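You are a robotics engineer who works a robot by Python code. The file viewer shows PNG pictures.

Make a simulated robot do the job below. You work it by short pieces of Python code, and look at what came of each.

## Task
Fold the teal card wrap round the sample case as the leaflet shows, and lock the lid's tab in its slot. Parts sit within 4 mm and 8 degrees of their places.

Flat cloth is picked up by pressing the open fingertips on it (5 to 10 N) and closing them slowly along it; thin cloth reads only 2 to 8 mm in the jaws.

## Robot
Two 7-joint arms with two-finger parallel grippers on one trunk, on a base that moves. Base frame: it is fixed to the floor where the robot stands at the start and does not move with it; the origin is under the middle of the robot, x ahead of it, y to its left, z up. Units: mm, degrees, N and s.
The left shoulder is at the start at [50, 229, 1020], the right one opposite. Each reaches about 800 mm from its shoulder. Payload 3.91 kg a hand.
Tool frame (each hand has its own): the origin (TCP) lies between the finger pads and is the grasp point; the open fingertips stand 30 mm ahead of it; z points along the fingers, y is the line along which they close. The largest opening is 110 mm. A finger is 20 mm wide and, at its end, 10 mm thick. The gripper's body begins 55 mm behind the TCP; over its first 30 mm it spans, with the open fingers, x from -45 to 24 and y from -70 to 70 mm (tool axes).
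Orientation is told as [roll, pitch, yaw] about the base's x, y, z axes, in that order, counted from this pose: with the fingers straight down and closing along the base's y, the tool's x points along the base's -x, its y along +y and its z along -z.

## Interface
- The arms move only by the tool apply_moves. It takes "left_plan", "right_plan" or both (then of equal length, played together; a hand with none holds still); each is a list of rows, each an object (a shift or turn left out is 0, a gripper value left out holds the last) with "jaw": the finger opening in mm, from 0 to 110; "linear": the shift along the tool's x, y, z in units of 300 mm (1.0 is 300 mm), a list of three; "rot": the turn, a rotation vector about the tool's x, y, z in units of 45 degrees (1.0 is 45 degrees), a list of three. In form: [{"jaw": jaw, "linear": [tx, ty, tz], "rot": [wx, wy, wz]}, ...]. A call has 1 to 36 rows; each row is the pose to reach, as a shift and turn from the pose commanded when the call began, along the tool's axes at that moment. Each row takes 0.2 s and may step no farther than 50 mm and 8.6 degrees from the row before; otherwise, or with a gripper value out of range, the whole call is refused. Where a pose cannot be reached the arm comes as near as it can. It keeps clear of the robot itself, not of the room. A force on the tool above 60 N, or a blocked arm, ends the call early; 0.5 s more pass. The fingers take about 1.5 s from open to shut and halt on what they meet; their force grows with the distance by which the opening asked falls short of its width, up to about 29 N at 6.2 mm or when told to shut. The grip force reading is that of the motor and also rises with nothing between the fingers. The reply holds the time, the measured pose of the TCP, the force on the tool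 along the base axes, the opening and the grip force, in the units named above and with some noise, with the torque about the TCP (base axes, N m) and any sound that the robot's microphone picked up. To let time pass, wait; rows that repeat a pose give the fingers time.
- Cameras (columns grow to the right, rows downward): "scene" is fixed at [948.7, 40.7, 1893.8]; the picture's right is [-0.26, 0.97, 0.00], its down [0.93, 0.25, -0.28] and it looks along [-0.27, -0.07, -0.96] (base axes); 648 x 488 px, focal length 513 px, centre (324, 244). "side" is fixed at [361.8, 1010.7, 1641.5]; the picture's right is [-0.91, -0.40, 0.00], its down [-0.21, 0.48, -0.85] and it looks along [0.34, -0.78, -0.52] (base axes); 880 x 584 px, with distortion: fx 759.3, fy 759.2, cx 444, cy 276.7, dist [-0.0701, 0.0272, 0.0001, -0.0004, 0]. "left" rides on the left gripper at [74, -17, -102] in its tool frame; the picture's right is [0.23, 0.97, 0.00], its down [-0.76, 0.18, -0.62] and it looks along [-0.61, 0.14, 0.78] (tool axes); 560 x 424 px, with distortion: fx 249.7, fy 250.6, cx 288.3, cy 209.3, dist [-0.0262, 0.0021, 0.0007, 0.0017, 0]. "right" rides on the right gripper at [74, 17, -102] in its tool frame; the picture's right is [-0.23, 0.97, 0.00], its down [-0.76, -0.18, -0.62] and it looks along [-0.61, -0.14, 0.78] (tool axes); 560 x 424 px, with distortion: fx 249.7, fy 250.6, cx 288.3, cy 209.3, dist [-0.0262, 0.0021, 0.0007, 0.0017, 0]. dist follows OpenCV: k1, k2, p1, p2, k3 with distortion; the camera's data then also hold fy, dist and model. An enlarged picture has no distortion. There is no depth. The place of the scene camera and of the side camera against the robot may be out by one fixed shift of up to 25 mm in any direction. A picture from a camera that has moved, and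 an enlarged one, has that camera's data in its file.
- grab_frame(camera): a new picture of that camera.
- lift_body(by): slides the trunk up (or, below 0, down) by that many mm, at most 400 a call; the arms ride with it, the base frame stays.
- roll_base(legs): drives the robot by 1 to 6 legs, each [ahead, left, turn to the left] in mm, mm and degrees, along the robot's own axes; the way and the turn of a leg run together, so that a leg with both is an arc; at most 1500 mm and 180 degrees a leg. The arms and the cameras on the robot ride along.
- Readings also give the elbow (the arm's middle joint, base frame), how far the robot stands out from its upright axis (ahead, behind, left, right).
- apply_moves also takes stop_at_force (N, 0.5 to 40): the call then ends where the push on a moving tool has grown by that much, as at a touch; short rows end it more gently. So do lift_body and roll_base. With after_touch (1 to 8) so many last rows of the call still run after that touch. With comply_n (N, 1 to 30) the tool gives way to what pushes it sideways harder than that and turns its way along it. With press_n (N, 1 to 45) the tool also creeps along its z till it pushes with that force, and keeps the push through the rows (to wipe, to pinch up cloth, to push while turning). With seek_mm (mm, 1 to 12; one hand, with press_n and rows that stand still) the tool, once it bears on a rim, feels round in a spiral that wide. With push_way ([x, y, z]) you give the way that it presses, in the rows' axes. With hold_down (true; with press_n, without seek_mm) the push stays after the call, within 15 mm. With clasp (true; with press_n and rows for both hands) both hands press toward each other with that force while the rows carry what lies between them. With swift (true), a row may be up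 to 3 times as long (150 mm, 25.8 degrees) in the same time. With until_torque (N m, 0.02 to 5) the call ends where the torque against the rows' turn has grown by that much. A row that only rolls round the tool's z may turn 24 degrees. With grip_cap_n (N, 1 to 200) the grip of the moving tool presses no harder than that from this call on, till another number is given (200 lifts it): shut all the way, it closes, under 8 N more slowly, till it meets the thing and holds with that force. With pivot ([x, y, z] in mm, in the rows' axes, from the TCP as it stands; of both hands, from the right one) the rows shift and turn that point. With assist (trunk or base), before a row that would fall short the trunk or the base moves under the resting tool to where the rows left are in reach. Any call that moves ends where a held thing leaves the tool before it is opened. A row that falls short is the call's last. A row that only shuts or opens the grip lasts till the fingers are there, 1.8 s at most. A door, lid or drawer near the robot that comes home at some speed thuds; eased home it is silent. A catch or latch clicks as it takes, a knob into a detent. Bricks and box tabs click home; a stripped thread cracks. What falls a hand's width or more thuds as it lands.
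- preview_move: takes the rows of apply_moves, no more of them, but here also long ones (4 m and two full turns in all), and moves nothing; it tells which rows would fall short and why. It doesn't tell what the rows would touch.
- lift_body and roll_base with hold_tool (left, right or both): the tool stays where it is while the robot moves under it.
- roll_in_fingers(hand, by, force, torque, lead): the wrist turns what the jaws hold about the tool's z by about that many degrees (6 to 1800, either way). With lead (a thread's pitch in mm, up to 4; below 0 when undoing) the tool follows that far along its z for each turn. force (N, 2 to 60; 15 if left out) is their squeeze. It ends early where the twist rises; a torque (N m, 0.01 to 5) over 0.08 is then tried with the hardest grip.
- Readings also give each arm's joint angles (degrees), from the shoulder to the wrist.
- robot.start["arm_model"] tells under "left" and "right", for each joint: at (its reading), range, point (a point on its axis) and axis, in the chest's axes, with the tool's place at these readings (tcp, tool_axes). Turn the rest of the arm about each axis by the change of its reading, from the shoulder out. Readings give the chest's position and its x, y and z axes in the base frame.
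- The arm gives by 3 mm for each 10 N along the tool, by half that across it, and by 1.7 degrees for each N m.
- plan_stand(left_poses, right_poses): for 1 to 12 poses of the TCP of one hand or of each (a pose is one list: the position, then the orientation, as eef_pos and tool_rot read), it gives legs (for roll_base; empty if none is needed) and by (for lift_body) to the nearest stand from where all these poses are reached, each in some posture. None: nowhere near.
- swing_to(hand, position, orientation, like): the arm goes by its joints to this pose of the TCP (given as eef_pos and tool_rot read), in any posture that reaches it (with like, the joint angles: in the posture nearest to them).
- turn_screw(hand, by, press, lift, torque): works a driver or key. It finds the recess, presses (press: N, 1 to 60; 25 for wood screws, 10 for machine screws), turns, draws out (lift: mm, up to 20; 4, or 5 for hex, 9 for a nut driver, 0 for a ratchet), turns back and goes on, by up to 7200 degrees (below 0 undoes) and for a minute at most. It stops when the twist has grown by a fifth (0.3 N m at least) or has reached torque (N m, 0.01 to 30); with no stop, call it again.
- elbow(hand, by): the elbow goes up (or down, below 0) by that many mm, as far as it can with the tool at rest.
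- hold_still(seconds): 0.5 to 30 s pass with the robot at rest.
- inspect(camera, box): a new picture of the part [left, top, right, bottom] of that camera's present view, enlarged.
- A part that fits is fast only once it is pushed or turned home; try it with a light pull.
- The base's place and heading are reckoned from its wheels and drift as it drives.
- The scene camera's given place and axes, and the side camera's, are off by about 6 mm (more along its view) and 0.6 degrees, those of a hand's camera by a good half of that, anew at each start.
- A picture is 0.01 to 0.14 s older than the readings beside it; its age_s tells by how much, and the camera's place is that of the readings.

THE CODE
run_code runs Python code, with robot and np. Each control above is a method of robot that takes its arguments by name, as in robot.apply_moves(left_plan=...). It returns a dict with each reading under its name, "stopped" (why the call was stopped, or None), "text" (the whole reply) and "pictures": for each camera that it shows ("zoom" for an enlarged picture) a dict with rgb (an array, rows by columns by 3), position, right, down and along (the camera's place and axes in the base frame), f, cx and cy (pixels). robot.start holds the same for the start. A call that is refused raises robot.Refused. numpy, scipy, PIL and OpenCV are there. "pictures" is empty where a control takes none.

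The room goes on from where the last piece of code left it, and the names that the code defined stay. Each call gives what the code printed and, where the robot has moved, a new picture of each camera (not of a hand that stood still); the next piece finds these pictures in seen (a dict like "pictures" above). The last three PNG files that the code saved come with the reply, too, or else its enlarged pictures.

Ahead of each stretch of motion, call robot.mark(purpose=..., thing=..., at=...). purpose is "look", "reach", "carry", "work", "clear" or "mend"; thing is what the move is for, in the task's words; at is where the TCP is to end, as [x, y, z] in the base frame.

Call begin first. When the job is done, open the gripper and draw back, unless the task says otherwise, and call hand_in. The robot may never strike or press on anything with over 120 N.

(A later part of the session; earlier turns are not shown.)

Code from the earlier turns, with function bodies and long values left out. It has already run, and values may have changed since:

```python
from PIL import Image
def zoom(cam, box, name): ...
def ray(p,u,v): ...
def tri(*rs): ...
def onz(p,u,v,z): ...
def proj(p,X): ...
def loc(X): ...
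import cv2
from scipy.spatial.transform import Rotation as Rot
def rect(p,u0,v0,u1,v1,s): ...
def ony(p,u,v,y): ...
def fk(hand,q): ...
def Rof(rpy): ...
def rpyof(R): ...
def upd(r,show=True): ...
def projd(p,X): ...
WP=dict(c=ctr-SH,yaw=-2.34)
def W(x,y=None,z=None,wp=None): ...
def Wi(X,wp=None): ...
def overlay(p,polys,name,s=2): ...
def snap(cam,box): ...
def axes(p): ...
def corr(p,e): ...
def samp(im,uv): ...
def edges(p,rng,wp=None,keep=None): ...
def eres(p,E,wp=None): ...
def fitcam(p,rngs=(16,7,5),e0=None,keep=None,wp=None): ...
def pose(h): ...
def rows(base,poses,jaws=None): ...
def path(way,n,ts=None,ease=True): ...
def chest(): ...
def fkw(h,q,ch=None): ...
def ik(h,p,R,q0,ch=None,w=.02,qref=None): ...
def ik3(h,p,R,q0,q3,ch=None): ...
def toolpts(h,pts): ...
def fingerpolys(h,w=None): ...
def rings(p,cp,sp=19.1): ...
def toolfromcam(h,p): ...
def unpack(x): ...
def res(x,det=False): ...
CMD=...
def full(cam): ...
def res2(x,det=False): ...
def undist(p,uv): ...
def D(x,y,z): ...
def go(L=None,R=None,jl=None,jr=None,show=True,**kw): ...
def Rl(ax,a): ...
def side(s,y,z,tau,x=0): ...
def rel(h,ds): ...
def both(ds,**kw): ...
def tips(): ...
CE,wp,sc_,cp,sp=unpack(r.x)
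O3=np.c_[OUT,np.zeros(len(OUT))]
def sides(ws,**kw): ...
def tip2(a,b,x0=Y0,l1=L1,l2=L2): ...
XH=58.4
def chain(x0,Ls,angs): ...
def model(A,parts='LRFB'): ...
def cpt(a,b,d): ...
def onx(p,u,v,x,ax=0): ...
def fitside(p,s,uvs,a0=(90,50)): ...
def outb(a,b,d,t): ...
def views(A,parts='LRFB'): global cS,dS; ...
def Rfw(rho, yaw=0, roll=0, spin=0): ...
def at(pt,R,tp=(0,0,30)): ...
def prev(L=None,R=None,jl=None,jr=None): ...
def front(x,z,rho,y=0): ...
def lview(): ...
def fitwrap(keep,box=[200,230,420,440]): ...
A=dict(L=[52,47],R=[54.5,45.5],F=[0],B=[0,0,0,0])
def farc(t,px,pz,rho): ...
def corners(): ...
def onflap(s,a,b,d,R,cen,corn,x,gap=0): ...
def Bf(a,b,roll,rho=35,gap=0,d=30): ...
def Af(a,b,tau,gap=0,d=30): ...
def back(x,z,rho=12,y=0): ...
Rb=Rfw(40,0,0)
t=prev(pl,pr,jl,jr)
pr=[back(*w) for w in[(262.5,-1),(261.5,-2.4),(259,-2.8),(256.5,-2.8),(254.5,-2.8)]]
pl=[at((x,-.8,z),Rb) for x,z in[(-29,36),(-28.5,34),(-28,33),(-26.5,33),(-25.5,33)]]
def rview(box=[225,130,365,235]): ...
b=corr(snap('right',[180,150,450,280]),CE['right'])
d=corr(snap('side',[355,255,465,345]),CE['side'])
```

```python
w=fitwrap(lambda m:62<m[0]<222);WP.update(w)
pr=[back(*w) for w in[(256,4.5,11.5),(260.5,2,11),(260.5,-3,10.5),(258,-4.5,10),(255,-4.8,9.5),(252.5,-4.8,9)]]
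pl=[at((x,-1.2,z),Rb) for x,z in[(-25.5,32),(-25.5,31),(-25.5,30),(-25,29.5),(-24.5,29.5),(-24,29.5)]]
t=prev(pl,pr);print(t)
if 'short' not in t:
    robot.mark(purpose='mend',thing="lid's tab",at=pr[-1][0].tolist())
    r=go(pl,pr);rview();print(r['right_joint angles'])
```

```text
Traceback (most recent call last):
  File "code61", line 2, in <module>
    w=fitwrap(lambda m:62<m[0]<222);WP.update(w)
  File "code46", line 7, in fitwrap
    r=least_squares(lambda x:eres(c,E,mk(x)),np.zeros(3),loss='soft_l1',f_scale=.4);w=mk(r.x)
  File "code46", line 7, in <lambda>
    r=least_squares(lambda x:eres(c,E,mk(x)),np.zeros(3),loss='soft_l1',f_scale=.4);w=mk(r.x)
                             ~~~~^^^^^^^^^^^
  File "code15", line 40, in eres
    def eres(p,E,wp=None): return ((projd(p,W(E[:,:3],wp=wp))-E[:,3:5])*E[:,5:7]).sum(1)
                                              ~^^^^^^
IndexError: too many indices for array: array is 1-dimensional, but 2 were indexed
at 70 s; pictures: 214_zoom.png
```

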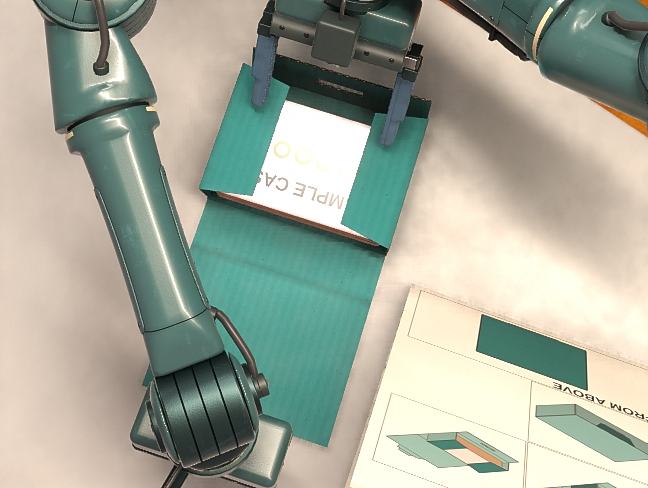

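```python
w=fitwrap(lambda m:m[0]>62 and abs(m[1])>45)
if np.linalg.norm(w['c']-WP['c'])<4: WP.update(w)
pr=[back(*w) for w in[(256,4.5,11.5),(260.5,2,11),(260.5,-3,10.5),(258,-4.5,10),(255,-4.8,9.5),(252.5,-4.8,9)]]
pl=[at((x,-1.2,z),Rb) for x,z in[(-25.5,32),(-25.5,31),(-25.5,30),(-25,29.5),(-24.5,29.5),(-24,29.5)]]
t=prev(pl,pr);print(t)
if 'short' not in t:
    robot.mark(purpose='mend',thing="lid's tab",at=pr[-1][0].tolist())
    r=go(pl,pr);rview();print(r['right_joint angles'])
```

```text
wrap shift [ 0.06 -0.13  0.01] 62 0.11529655893920059
every row is in reach
t 71.2 stopped: None {}
  left tip [-30.9   -1.85  44.72] cmd [-24.   -1.2  29.5] [-0.1, -40.8, -2.3] F [-11.0, 3.3, 36.4] M [0.26, -0.14, 0.15] jaw 104.3 1.0
  right tip [267.76   0.42  -0.5 ] cmd [262.38   0.5   -2.44] [-0.1, 10.1, 177.5] F [13.7, 1.0, 2.7] M [0.04, -0.37, 0.06] jaw 12.6 0.0
[86.5, -1.5, -97.4, 26.5, -90.0, 75.0, 31.5]
at 71 s; pictures: scene, right, side, a.png, b.png
```

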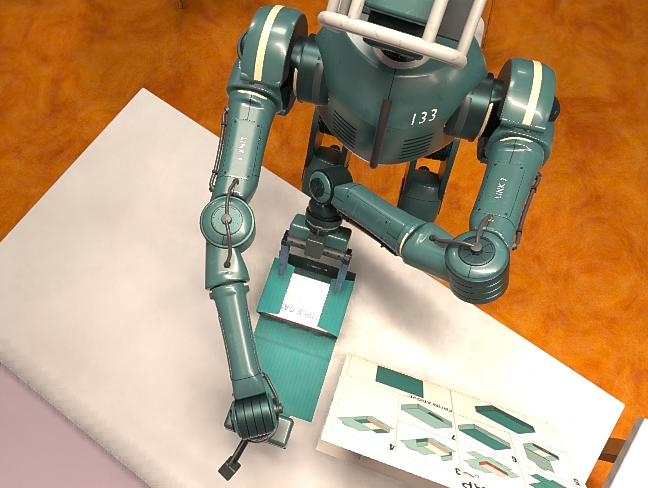

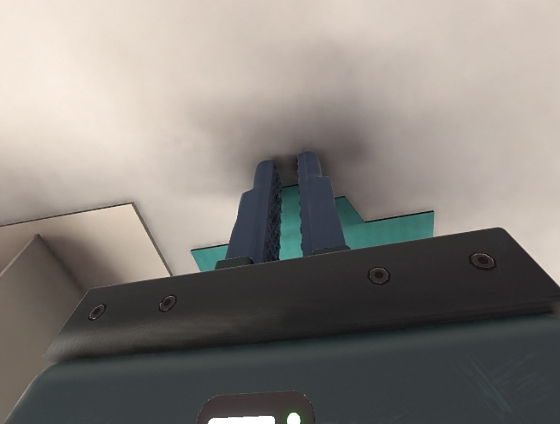

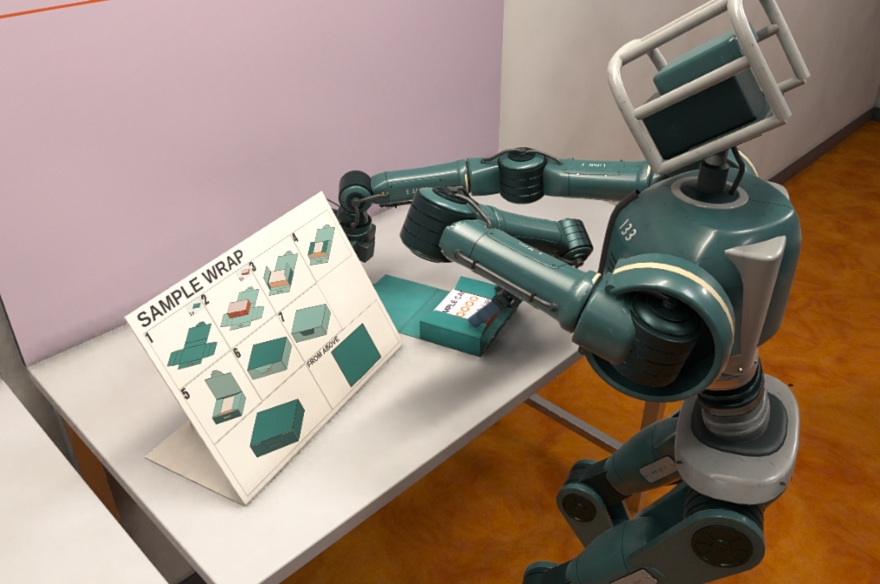

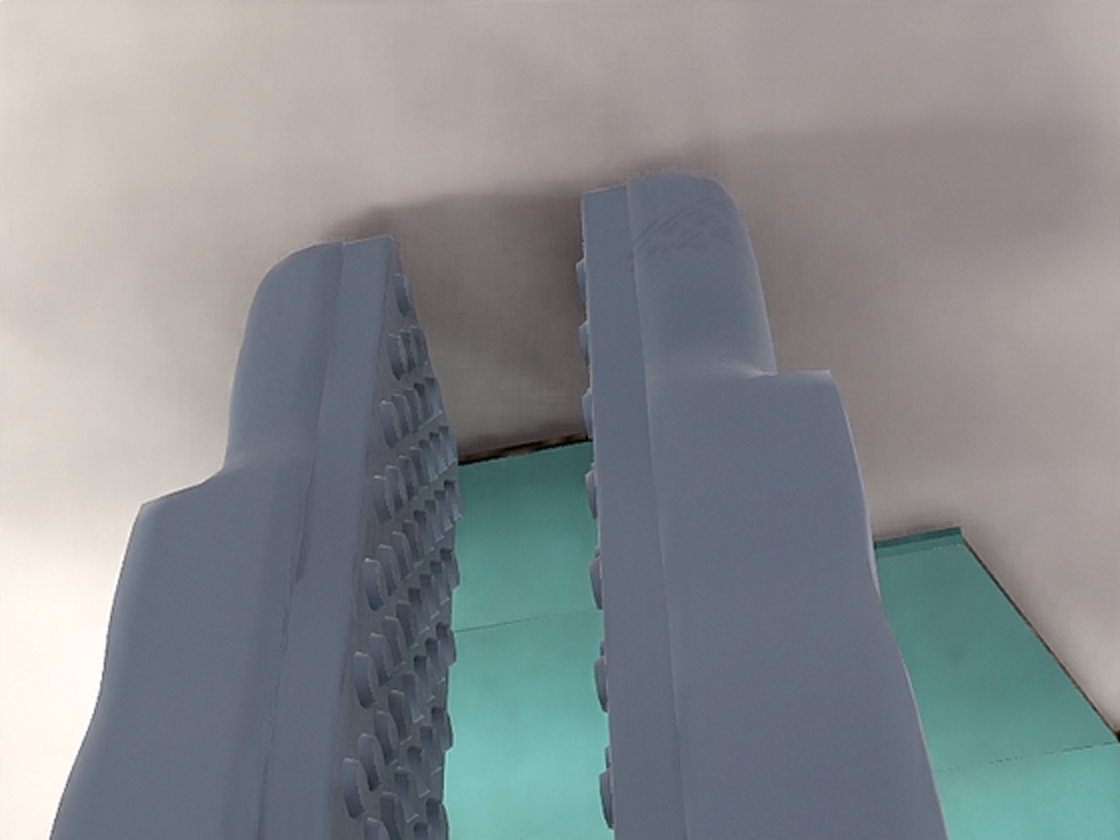

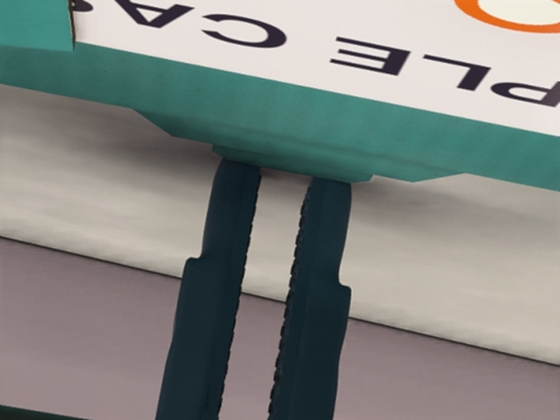

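```python
robot.mark(purpose='work',thing="lid's tab",at=back(236,2)[0].tolist())
def tview():
    b=snap('right',[255,160,355,235]);d=snap('left',[240,185,290,222])
    return np.hstack([np.uint8(255*(b['rgb']/255)**.7),d['rgb']])
k0=tview()
r=go(R=[back(*w,9) for w in[(250.6,-4.2),(250.2,-2.6),(250.2,-1.2)]])
k1=tview();Image.fromarray(np.vstack([k0,k1])).save('a.png')
```

```text
t 72.0 stopped: None {}
  left tip [-29.33  -2.08  44.39] cmd [-24.   -1.2  29.5] [-0.1, -40.7, -2.3] F [-11.8, 3.6, 35.8] M [0.22, -0.13, 0.13] jaw 104.3 0.1
  right tip [267.09   1.12   2.74] cmd [260.08   0.5    1.16] [-0.2, 10.6, 177.4] F [19.5, 2.0, 1.7] M [0.01, -0.59, -0.02] jaw 12.6 0.1
at 72 s; pictures: scene, side, a.png
```

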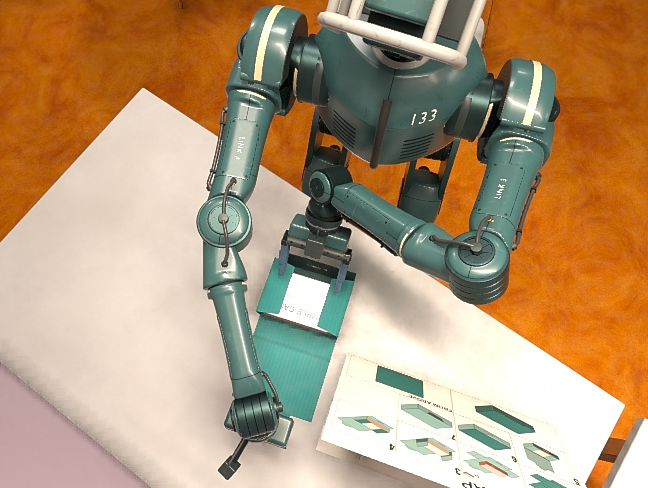

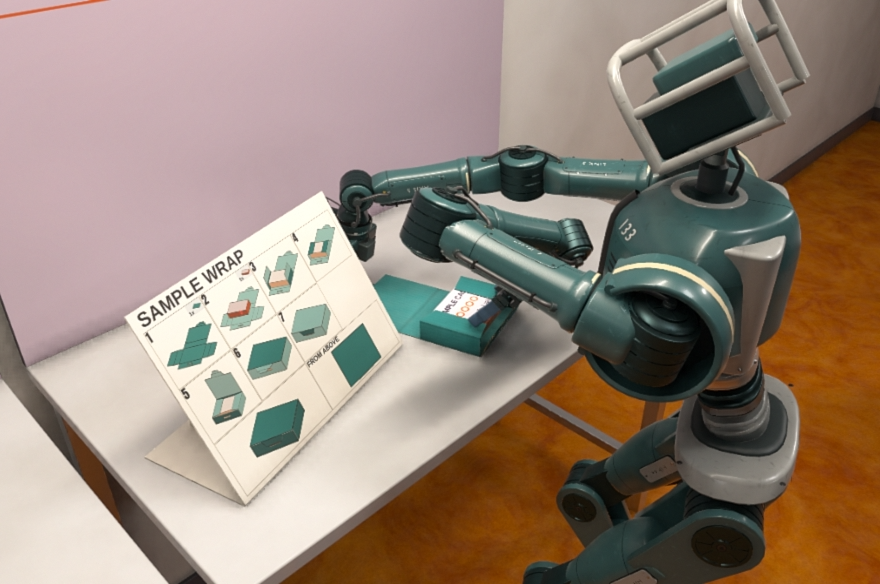

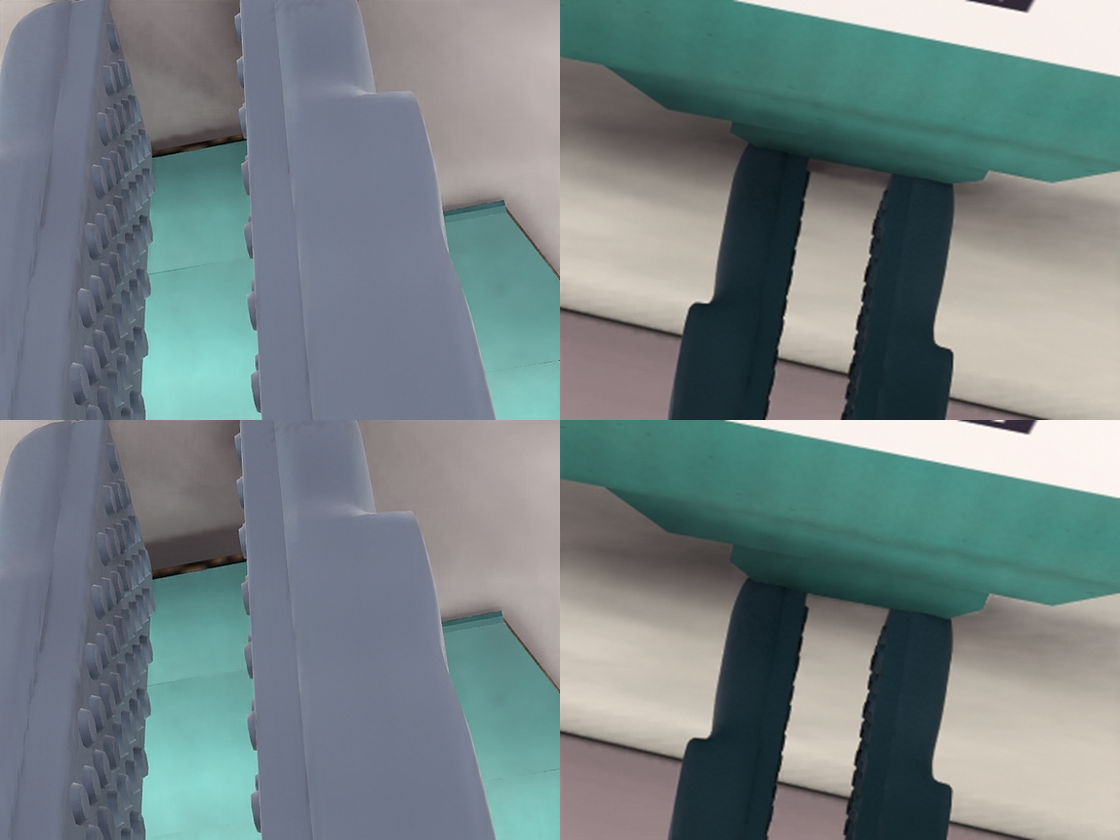

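```python
k0=k1
r=go(R=[back(*w,9) for w in[(250,0),(249.7,1.2),(249.2,2.3),(248.2,3.2)]])
k1=tview();Image.fromarray(np.vstack([k0,k1])).save('a.png')
```

```text
t 73.2 stopped: None {}
  left tip [-29.38  -2.29  44.42] cmd [-24.   -1.2  29.5] [-0.1, -40.8, -2.3] F [-9.5, 2.3, 35.3] M [0.23, -0.15, 0.12] jaw 104.3 0.4
  right tip [257.8    1.11   4.69] cmd [258.08   0.5    5.56] [0.1, 8.9, 177.5] F [0.4, 0.3, 0.4] M [-0.02, 0.0, 0.0] jaw 12.6 0.0
at 73 s; pictures: scene, right, side, a.png
```

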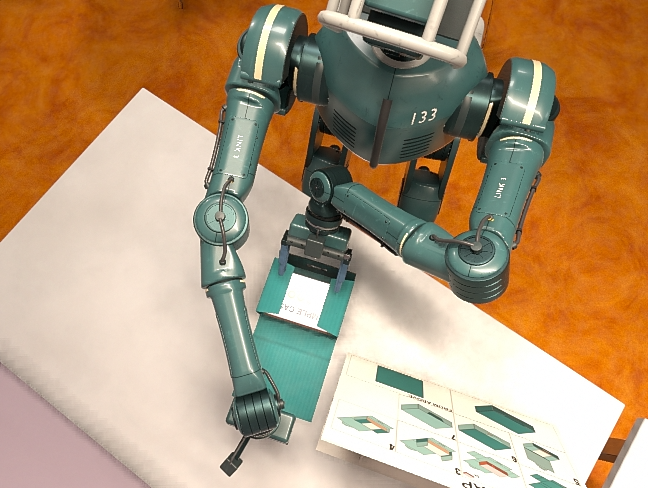

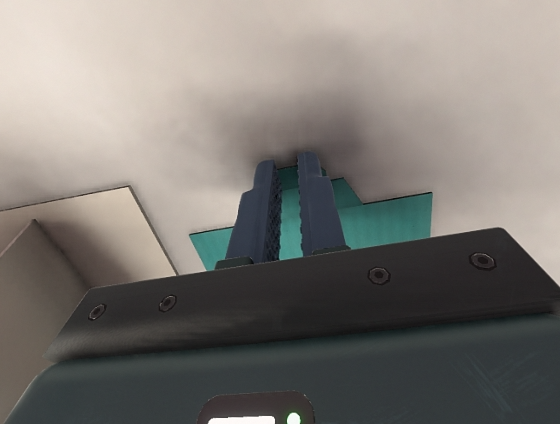

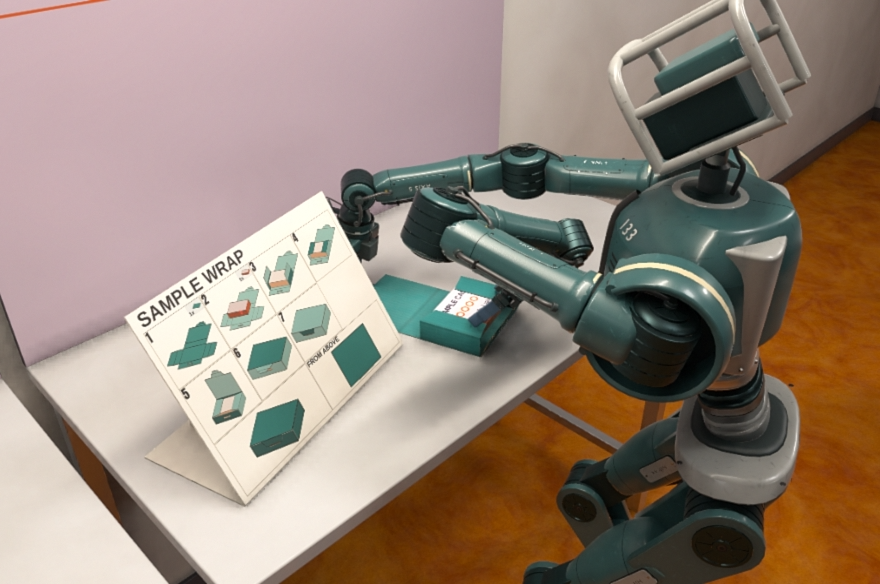

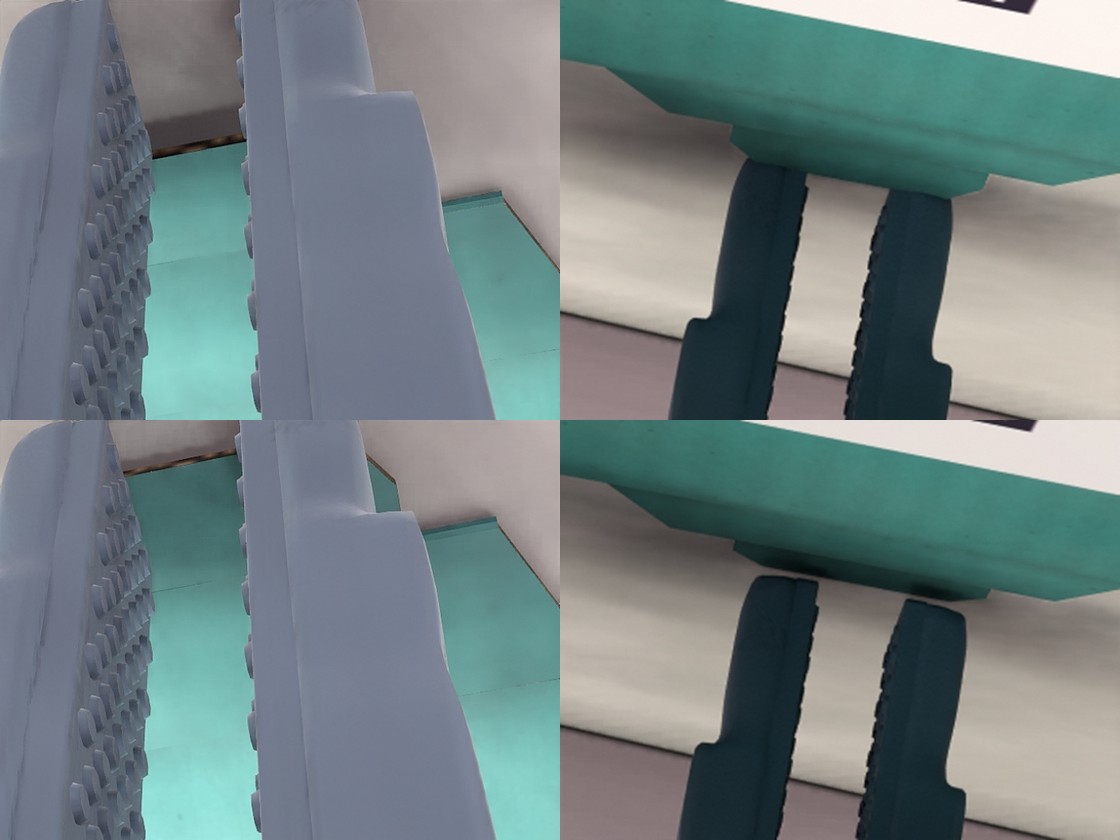

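```python
w=fitwrap(lambda m:m[0]>62 and abs(m[1])>45)
if np.linalg.norm(w['c']-WP['c'])<4: WP.update(w)
def bk1(x,z,roll,spin,rho=9.5): return at((x,12.5,z+.8),Rfw(rho,-180,roll,spin),(-10,-16.3,30))
pr=[bk1(*w) for w in[(255,4,0,1.5),(260.5,2,0,3),(260.5,-2.5,-.3,4),(258,-4,-.5,4),(254.3,-4,-.5,4),(254.2,-1,-.5,4),(254.2,2,0,4),(254.2,4,1.5,4),(254.2,4.8,4,4),(254.2,5,7,4)]]
t=prev(None,pr);print(t)
if 'short' not in t:
    robot.mark(purpose='mend',thing="lid's tab",at=pr[-1][0].tolist())
    r=go(R=pr);Image.fromarray(tview()).save('a.png');print(Wi(toolpts('right',[(-10,-16.3,30),(-10,16.3,30)])))
```

```text
wrap shift [ 0.02 -0.22 -0.  ] 59 0.11787340971284314
every row is in reach
t 75.6 stopped: None {}
  left tip [-29.11  -2.41  44.49] cmd [-24.03  -0.98  29.5 ] [-0.2, -41.0, -2.3] F [-10.2, 1.9, 34.7] M [0.24, -0.19, 0.11] jaw 104.3 0.5
  right tip [264.41  -3.21   3.98] cmd [265.18  -3.15   5.45] [-7.2, 9.5, -179.4] F [0.9, -0.5, 0.4] M [0.01, 0.01, 0.01] jaw 12.6 0.0
[[253.35  12.39   4.34]
 [255.78 -19.87   0.31]]
at 76 s; pictures: scene, right, side, a.png
```

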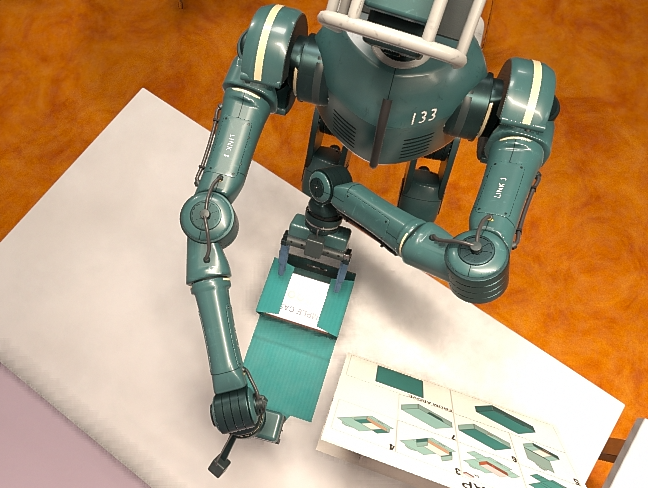

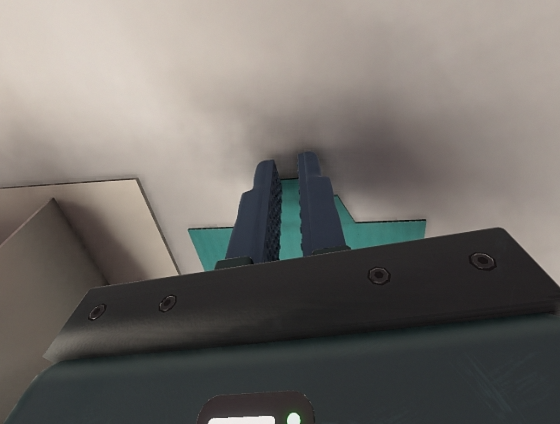

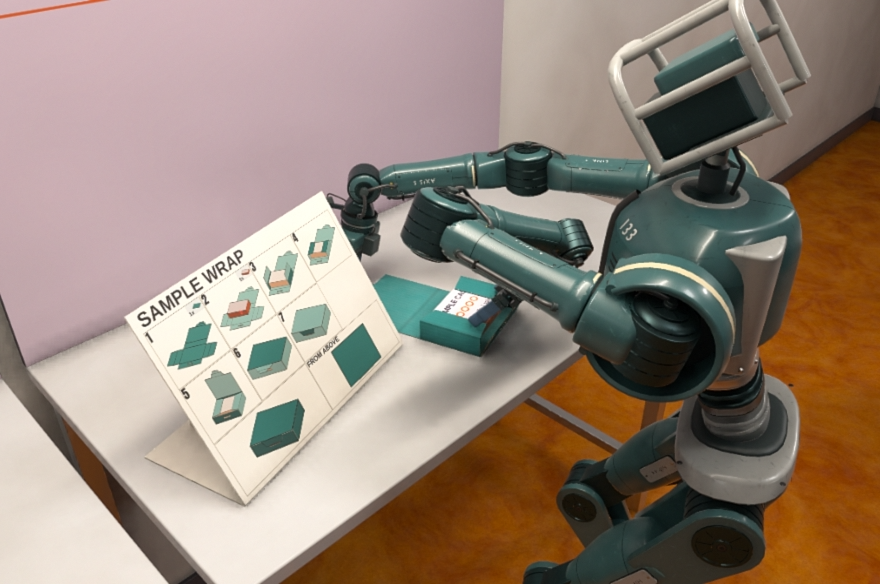

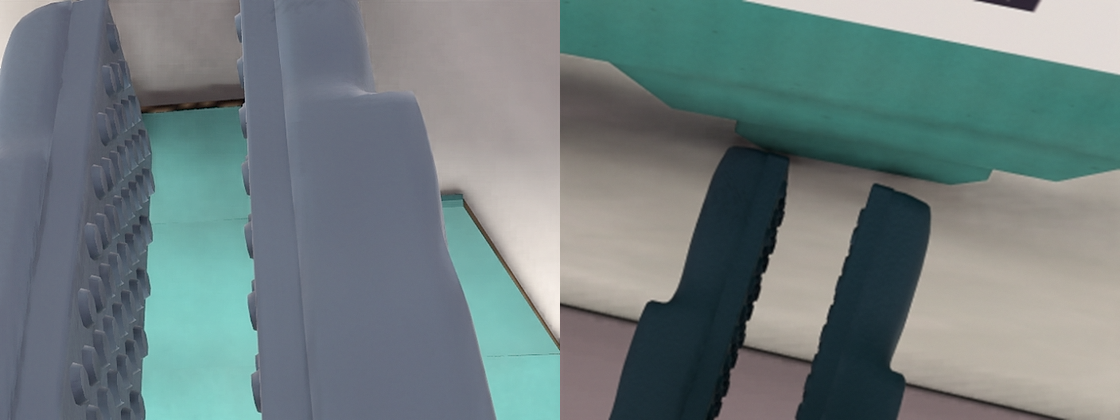

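```python
w=fitwrap(lambda m:m[0]>62 and abs(m[1])>45)
if np.linalg.norm(w['c']-WP['c'])<4: WP.update(w)
pr=path([CMD['right'],back(246,9,7),back(230,7,3.5)],7,ease=False)+[back(*w,2.5) for w in[(227.5,1),(226.5,-5),(223.5,-7),(220.5,-7.5),(218.5,-7.5)]]
jr=[26,40,54,68,82,96,100]+[100]*5
pl=path([CMD['left'],at((-26,-1.8,32),Rb)],len(pr),ease=False)
t=prev(pl,pr,None,jr);print(t)
if 'short' not in t:
    robot.mark(purpose='reach',thing="wrap's lid",at=pr[-1][0].tolist())
    r=go(pl,pr,None,jr);rview([150,120,450,260]);print(r['right_joint angles'])
```

```text
wrap shift [ 0.2  -0.03 -0.02] 74 0.09398464731307993
every row is in reach
t 78.4 stopped: None {}
  left tip [-29.77  -3.42  44.89] cmd [-26.   -1.8  32. ] [-0.2, -41.0, -2.3] F [-5.6, 2.0, 29.5] M [0.17, -0.2, -0.02] jaw 104.3 0.3
  right tip [234.93   0.79  -1.4 ] cmd [228.49   0.5   -6.26] [-0.1, 3.8, 177.5] F [11.7, 0.6, 10.1] M [0.05, -0.26, -0.07] jaw 99.4 0.1
[87.0, 2.2, -96.8, 34.8, -88.2, 80.6, 35.4]
at 78 s; pictures: scene, right, side, a.png, b.png
```

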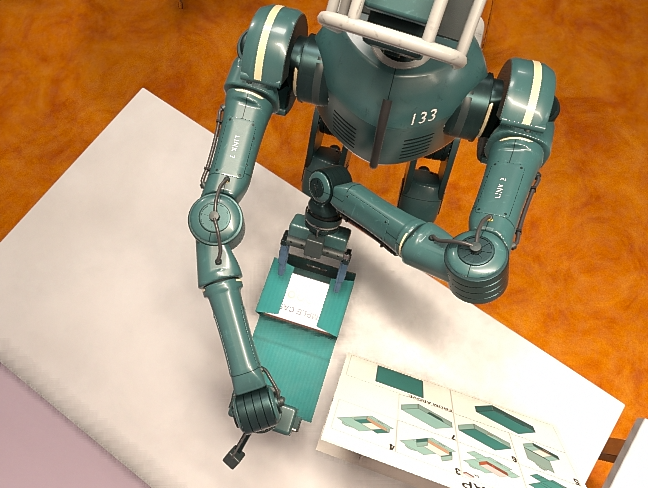

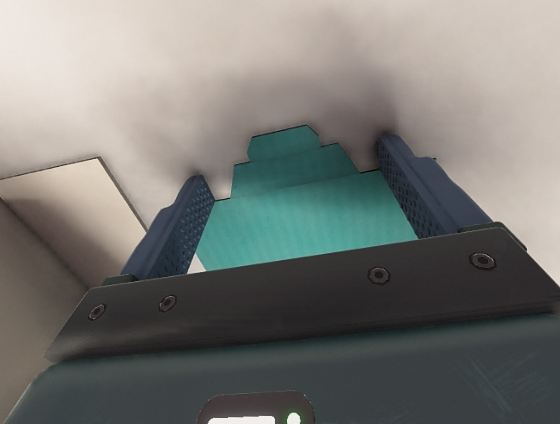

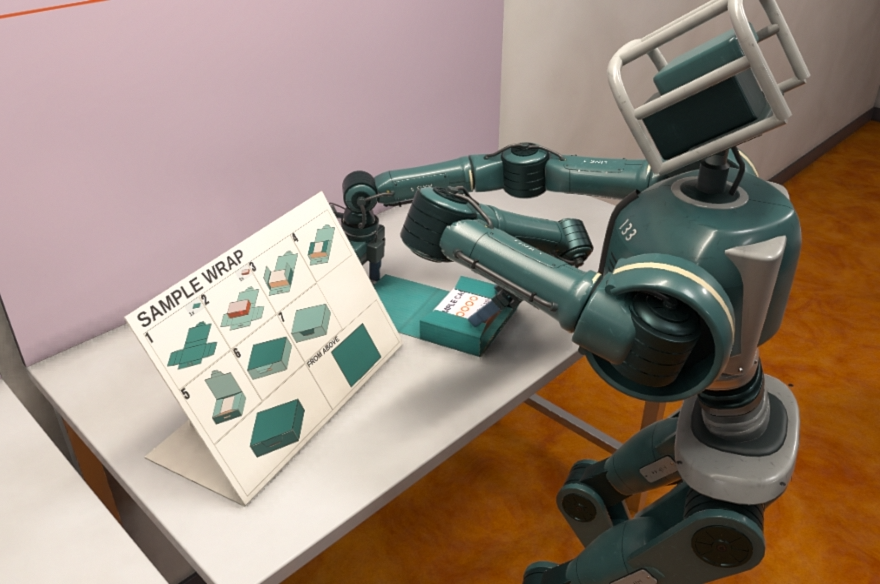

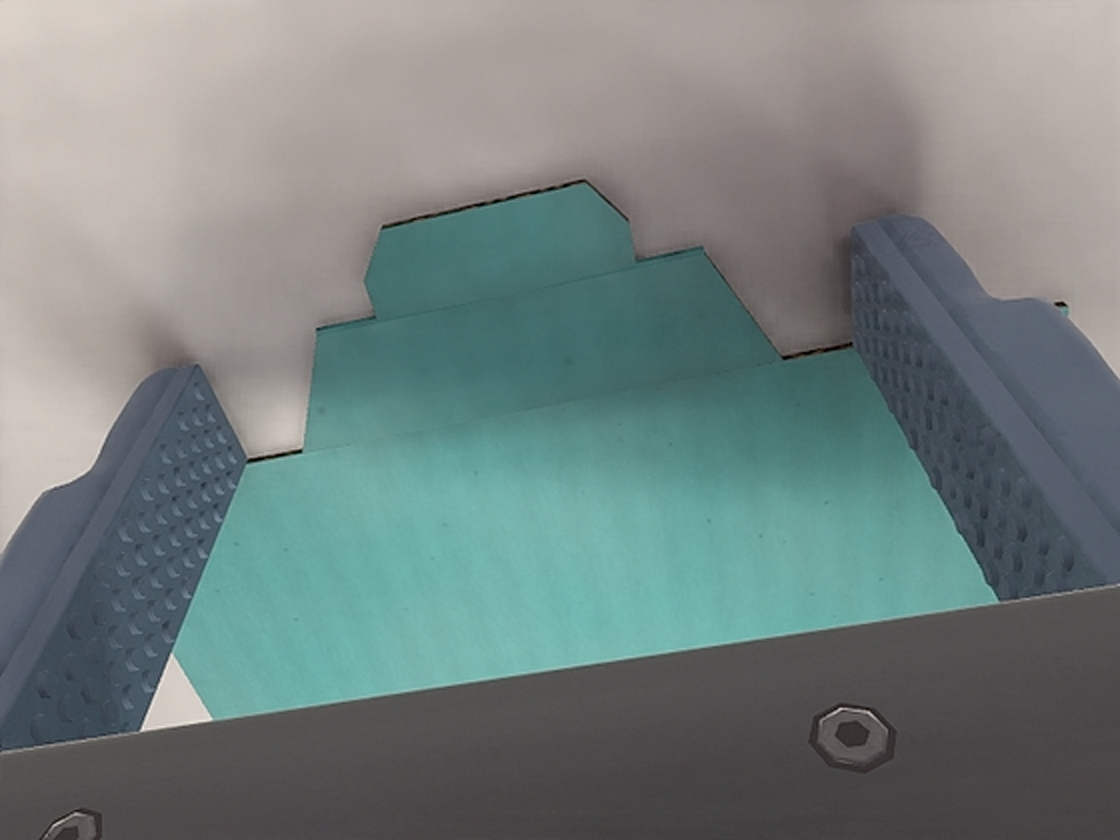

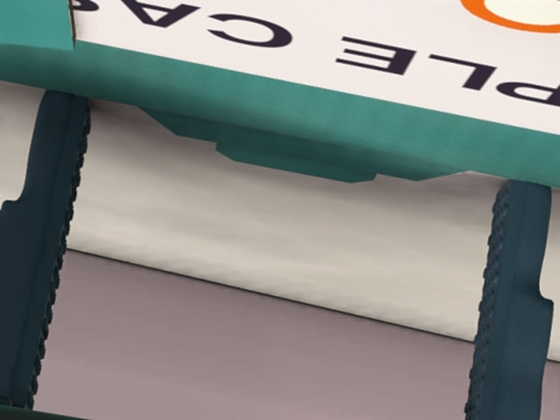

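```python
def larc(a,b,px,pz,rho,d=122.7):
    P=chain(XH,[43,d],[a,b])[2];f=np.radians(a+b);P=P+.8*np.array([np.sin(f),-np.cos(f)])
    return back(P[0]-px,P[1]+pz,rho)
pr=[larc(0,t,5.3,-1.3-.06*t,2.5-t/12) for t in(.3,1.5,4,8,13,19,25,31,36)]
robot.mark(purpose='work',thing="wrap's back wall and lid",at=larc(90,20,0,0,0)[0].tolist())
t=prev(None,pr);print(t)
r=go(R=pr);rview([150,120,450,260])
d=corr(snap('side',[355,215,535,360]),CE['side']);A['B']=[0,36,0,0];overlay(d,[W(p) for p in model(A,'B')],'b.png',1)
```

```text
every row is in reach
t 80.7 stopped: None {}
  left tip [-29.89  -3.71  44.86] cmd [-26.   -1.8  32. ] [-0.1, -40.9, -2.4] F [-6.1, 1.9, 30.6] M [0.22, -0.23, 0.05] jaw 104.3 0.2
  right tip [207.4   -0.04  68.43] cmd [205.84   0.5   67.93] [-0.1, -0.1, 177.5] F [5.1, -0.8, 1.9] M [0.06, -0.1, -0.06] jaw 99.4 0.0
at 81 s; pictures: scene, right, side, a.png, b.png
```

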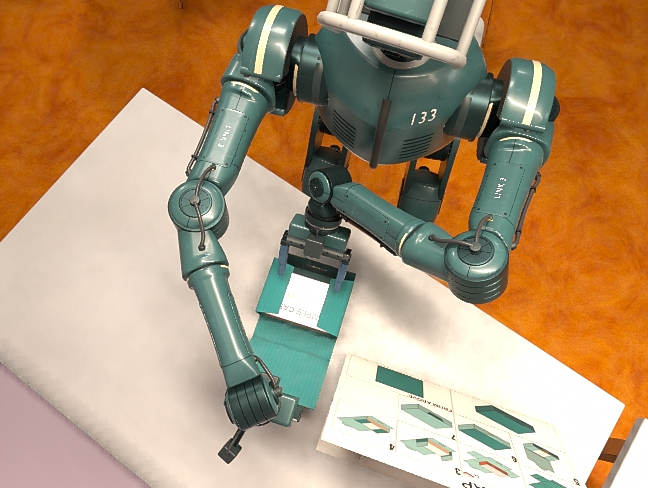

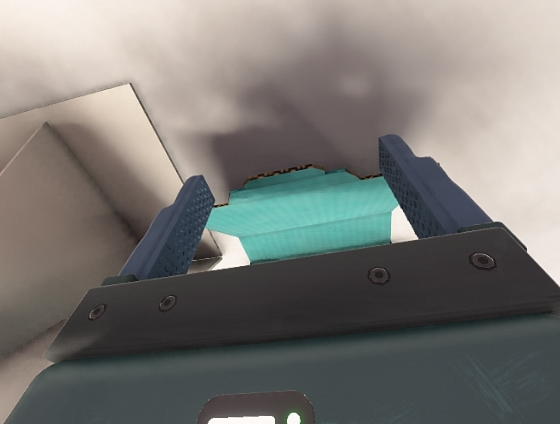

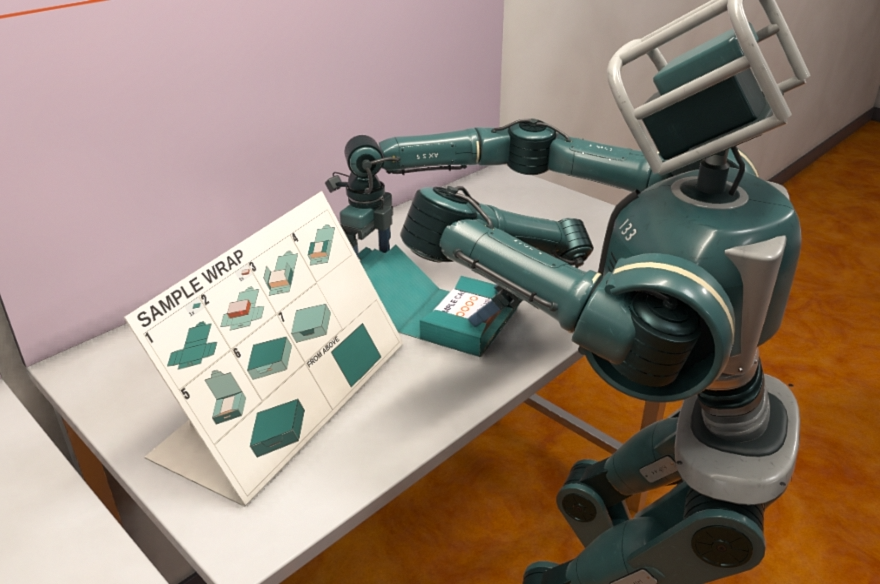

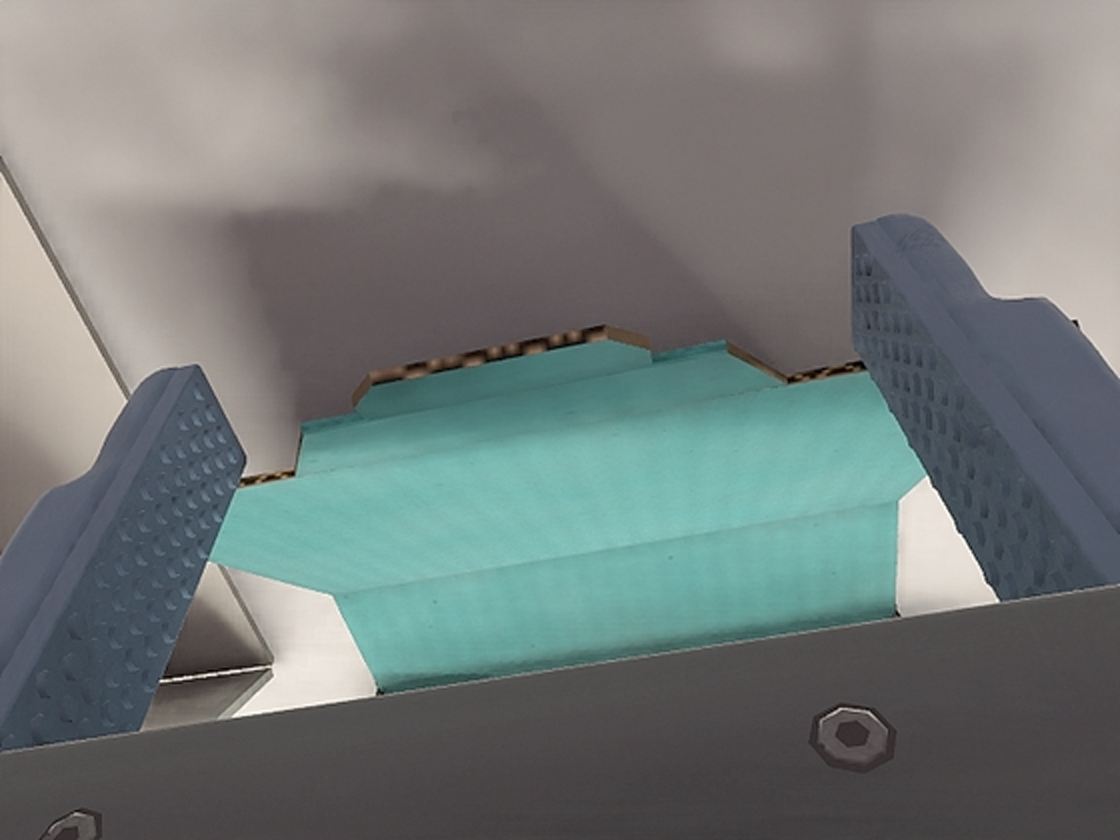

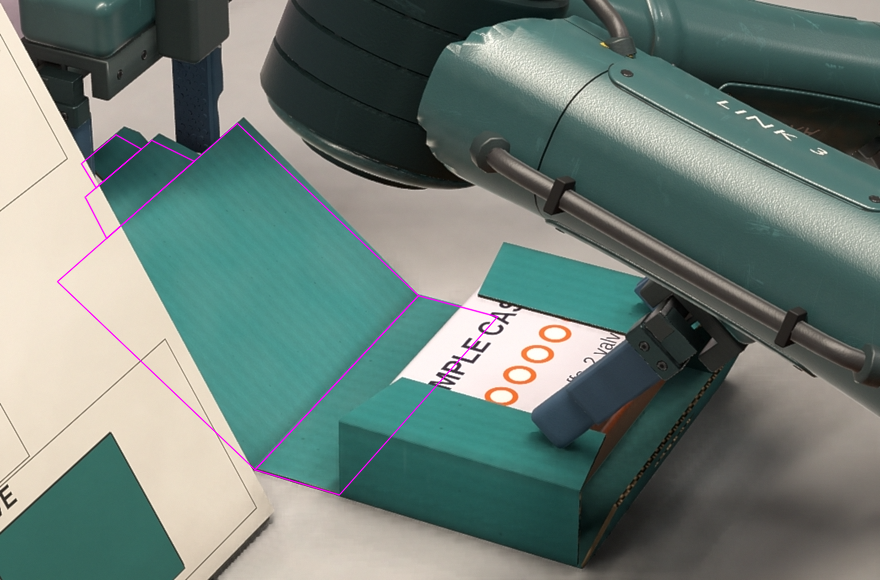

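```python
def onlid(a,b,d,y,spin,rho=0,roll=0,gap=0,w=50):
    R=Rl('x',roll)@Rl('y',-rho)@Rof([0,0,WP['yaw']-180+spin])
    H=chain(XH,[43],[a])[1];f=np.radians(a+b)
    nn=np.array([np.sin(f),0,-np.cos(f)]);tt=np.array([np.cos(f),0,np.sin(f)])
    Rloc=Rot.from_euler('z',-WP['yaw'],degrees=True).as_matrix()@R
    cen=np.array([0,-w-5,30.]);m=min(nn@(Rloc@(np.array((i,j,30.))-cen)) for i in(-10,10) for j in(-w,-w-10))
    return at(np.array([H[0],y,H[1]])+tt*d+nn*(.8+gap-m)+[0,0,.8],R,cen)
pr=[larc(a,b,1.5,pz,-.5) for a,b,pz in[(4,38,-6),(12,38.5,-7),(22,39,-8),(33,39,-9),(44,39,-10),(55,39,-11)]]
pr+=[onlid(a,b,d,y,s,-1) for a,b,d,y,s in[(62,39,111,55,7),(69,39,110,54,15),(76,39,109,52,23),(82,39.5,107,50,31),(87,40.5,105,47,39),(90,42,103,45,45)]]
pl=path([CMD['left'],at((-29.3,-2.3,39),Rb)],6,ease=False);pl+=[pl[-1]]*6
for p,R in pr: print(Wi(p+R@[0,-55,30]),Wi(p+R@[0,55,30]),Wi(p+R@[90,17,-102]))
t=prev(pl,pr);print(t)
if 'short' not in t:
    r=go(pl,pr)
    A['B']=[90,42,0,0];views(A)
    d=corr(snap('side',[400,200,550,365]),CE['side']);overlay(d,[W(p) for p in model(A,'B')],'b.png',1)
```

```text
[201.51  55.5   78.42] [201.51 -54.5   78.42] [292.66 -16.5  209.63]
[187.62  55.5   96.02] [187.62 -54.5   96.02] [278.77 -16.5  227.23]
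[166.95  55.5  114.95] [166.95 -54.5  114.95] [258.1  -16.5  246.16]
[141.64  55.5  130.78] [141.64 -54.5  130.78] [232.79 -16.5  261.99]
[113.58  55.5  141.47] [113.58 -54.5  141.47] [204.73 -16.5  272.68]
[ 83.8   55.5  146.59] [ 83.8  -54.5  146.59] [174.95 -16.5  277.8 ]
[ 68.31  55.   149.05] [ 81.71 -54.18 148.81] [168.7   -5.5  279.31]
[ 50.43  54.   148.21] [ 78.89 -52.25 147.71] [158.28   7.75 278.35]
[ 32.55  52.   145.09] [ 75.53 -49.26 144.34] [145.82  20.89 275.13]
[ 17.18  50.   139.14] [ 73.82 -44.29 138.16] [133.69  34.64 269.13]
[  4.14  47.   131.93] [ 73.36 -38.49 130.72] [121.68  47.68 261.9 ]
[ -4.16  45.   125.27] [ 73.61 -32.78 123.91] [112.68  57.73 255.25]
every row is in reach
t 84.1 stopped: None {}
  left tip [-29.85  -3.64  45.02] cmd [-29.3  -2.3  39. ] [0.0, -40.5, -2.4] F [0.5, -0.6, 13.8] M [0.1, -0.19, 0.0] jaw 104.3 0.3
  right tip [ 34.65   6.64 123.43] cmd [ 34.72   6.11 124.59] [-0.6, -0.6, -137.4] F [0.1, -0.5, 0.8] M [0.06, -0.03, -0.01] jaw 99.4 0.0
at 84 s; pictures: scene, right, side, c.png, b.png
```

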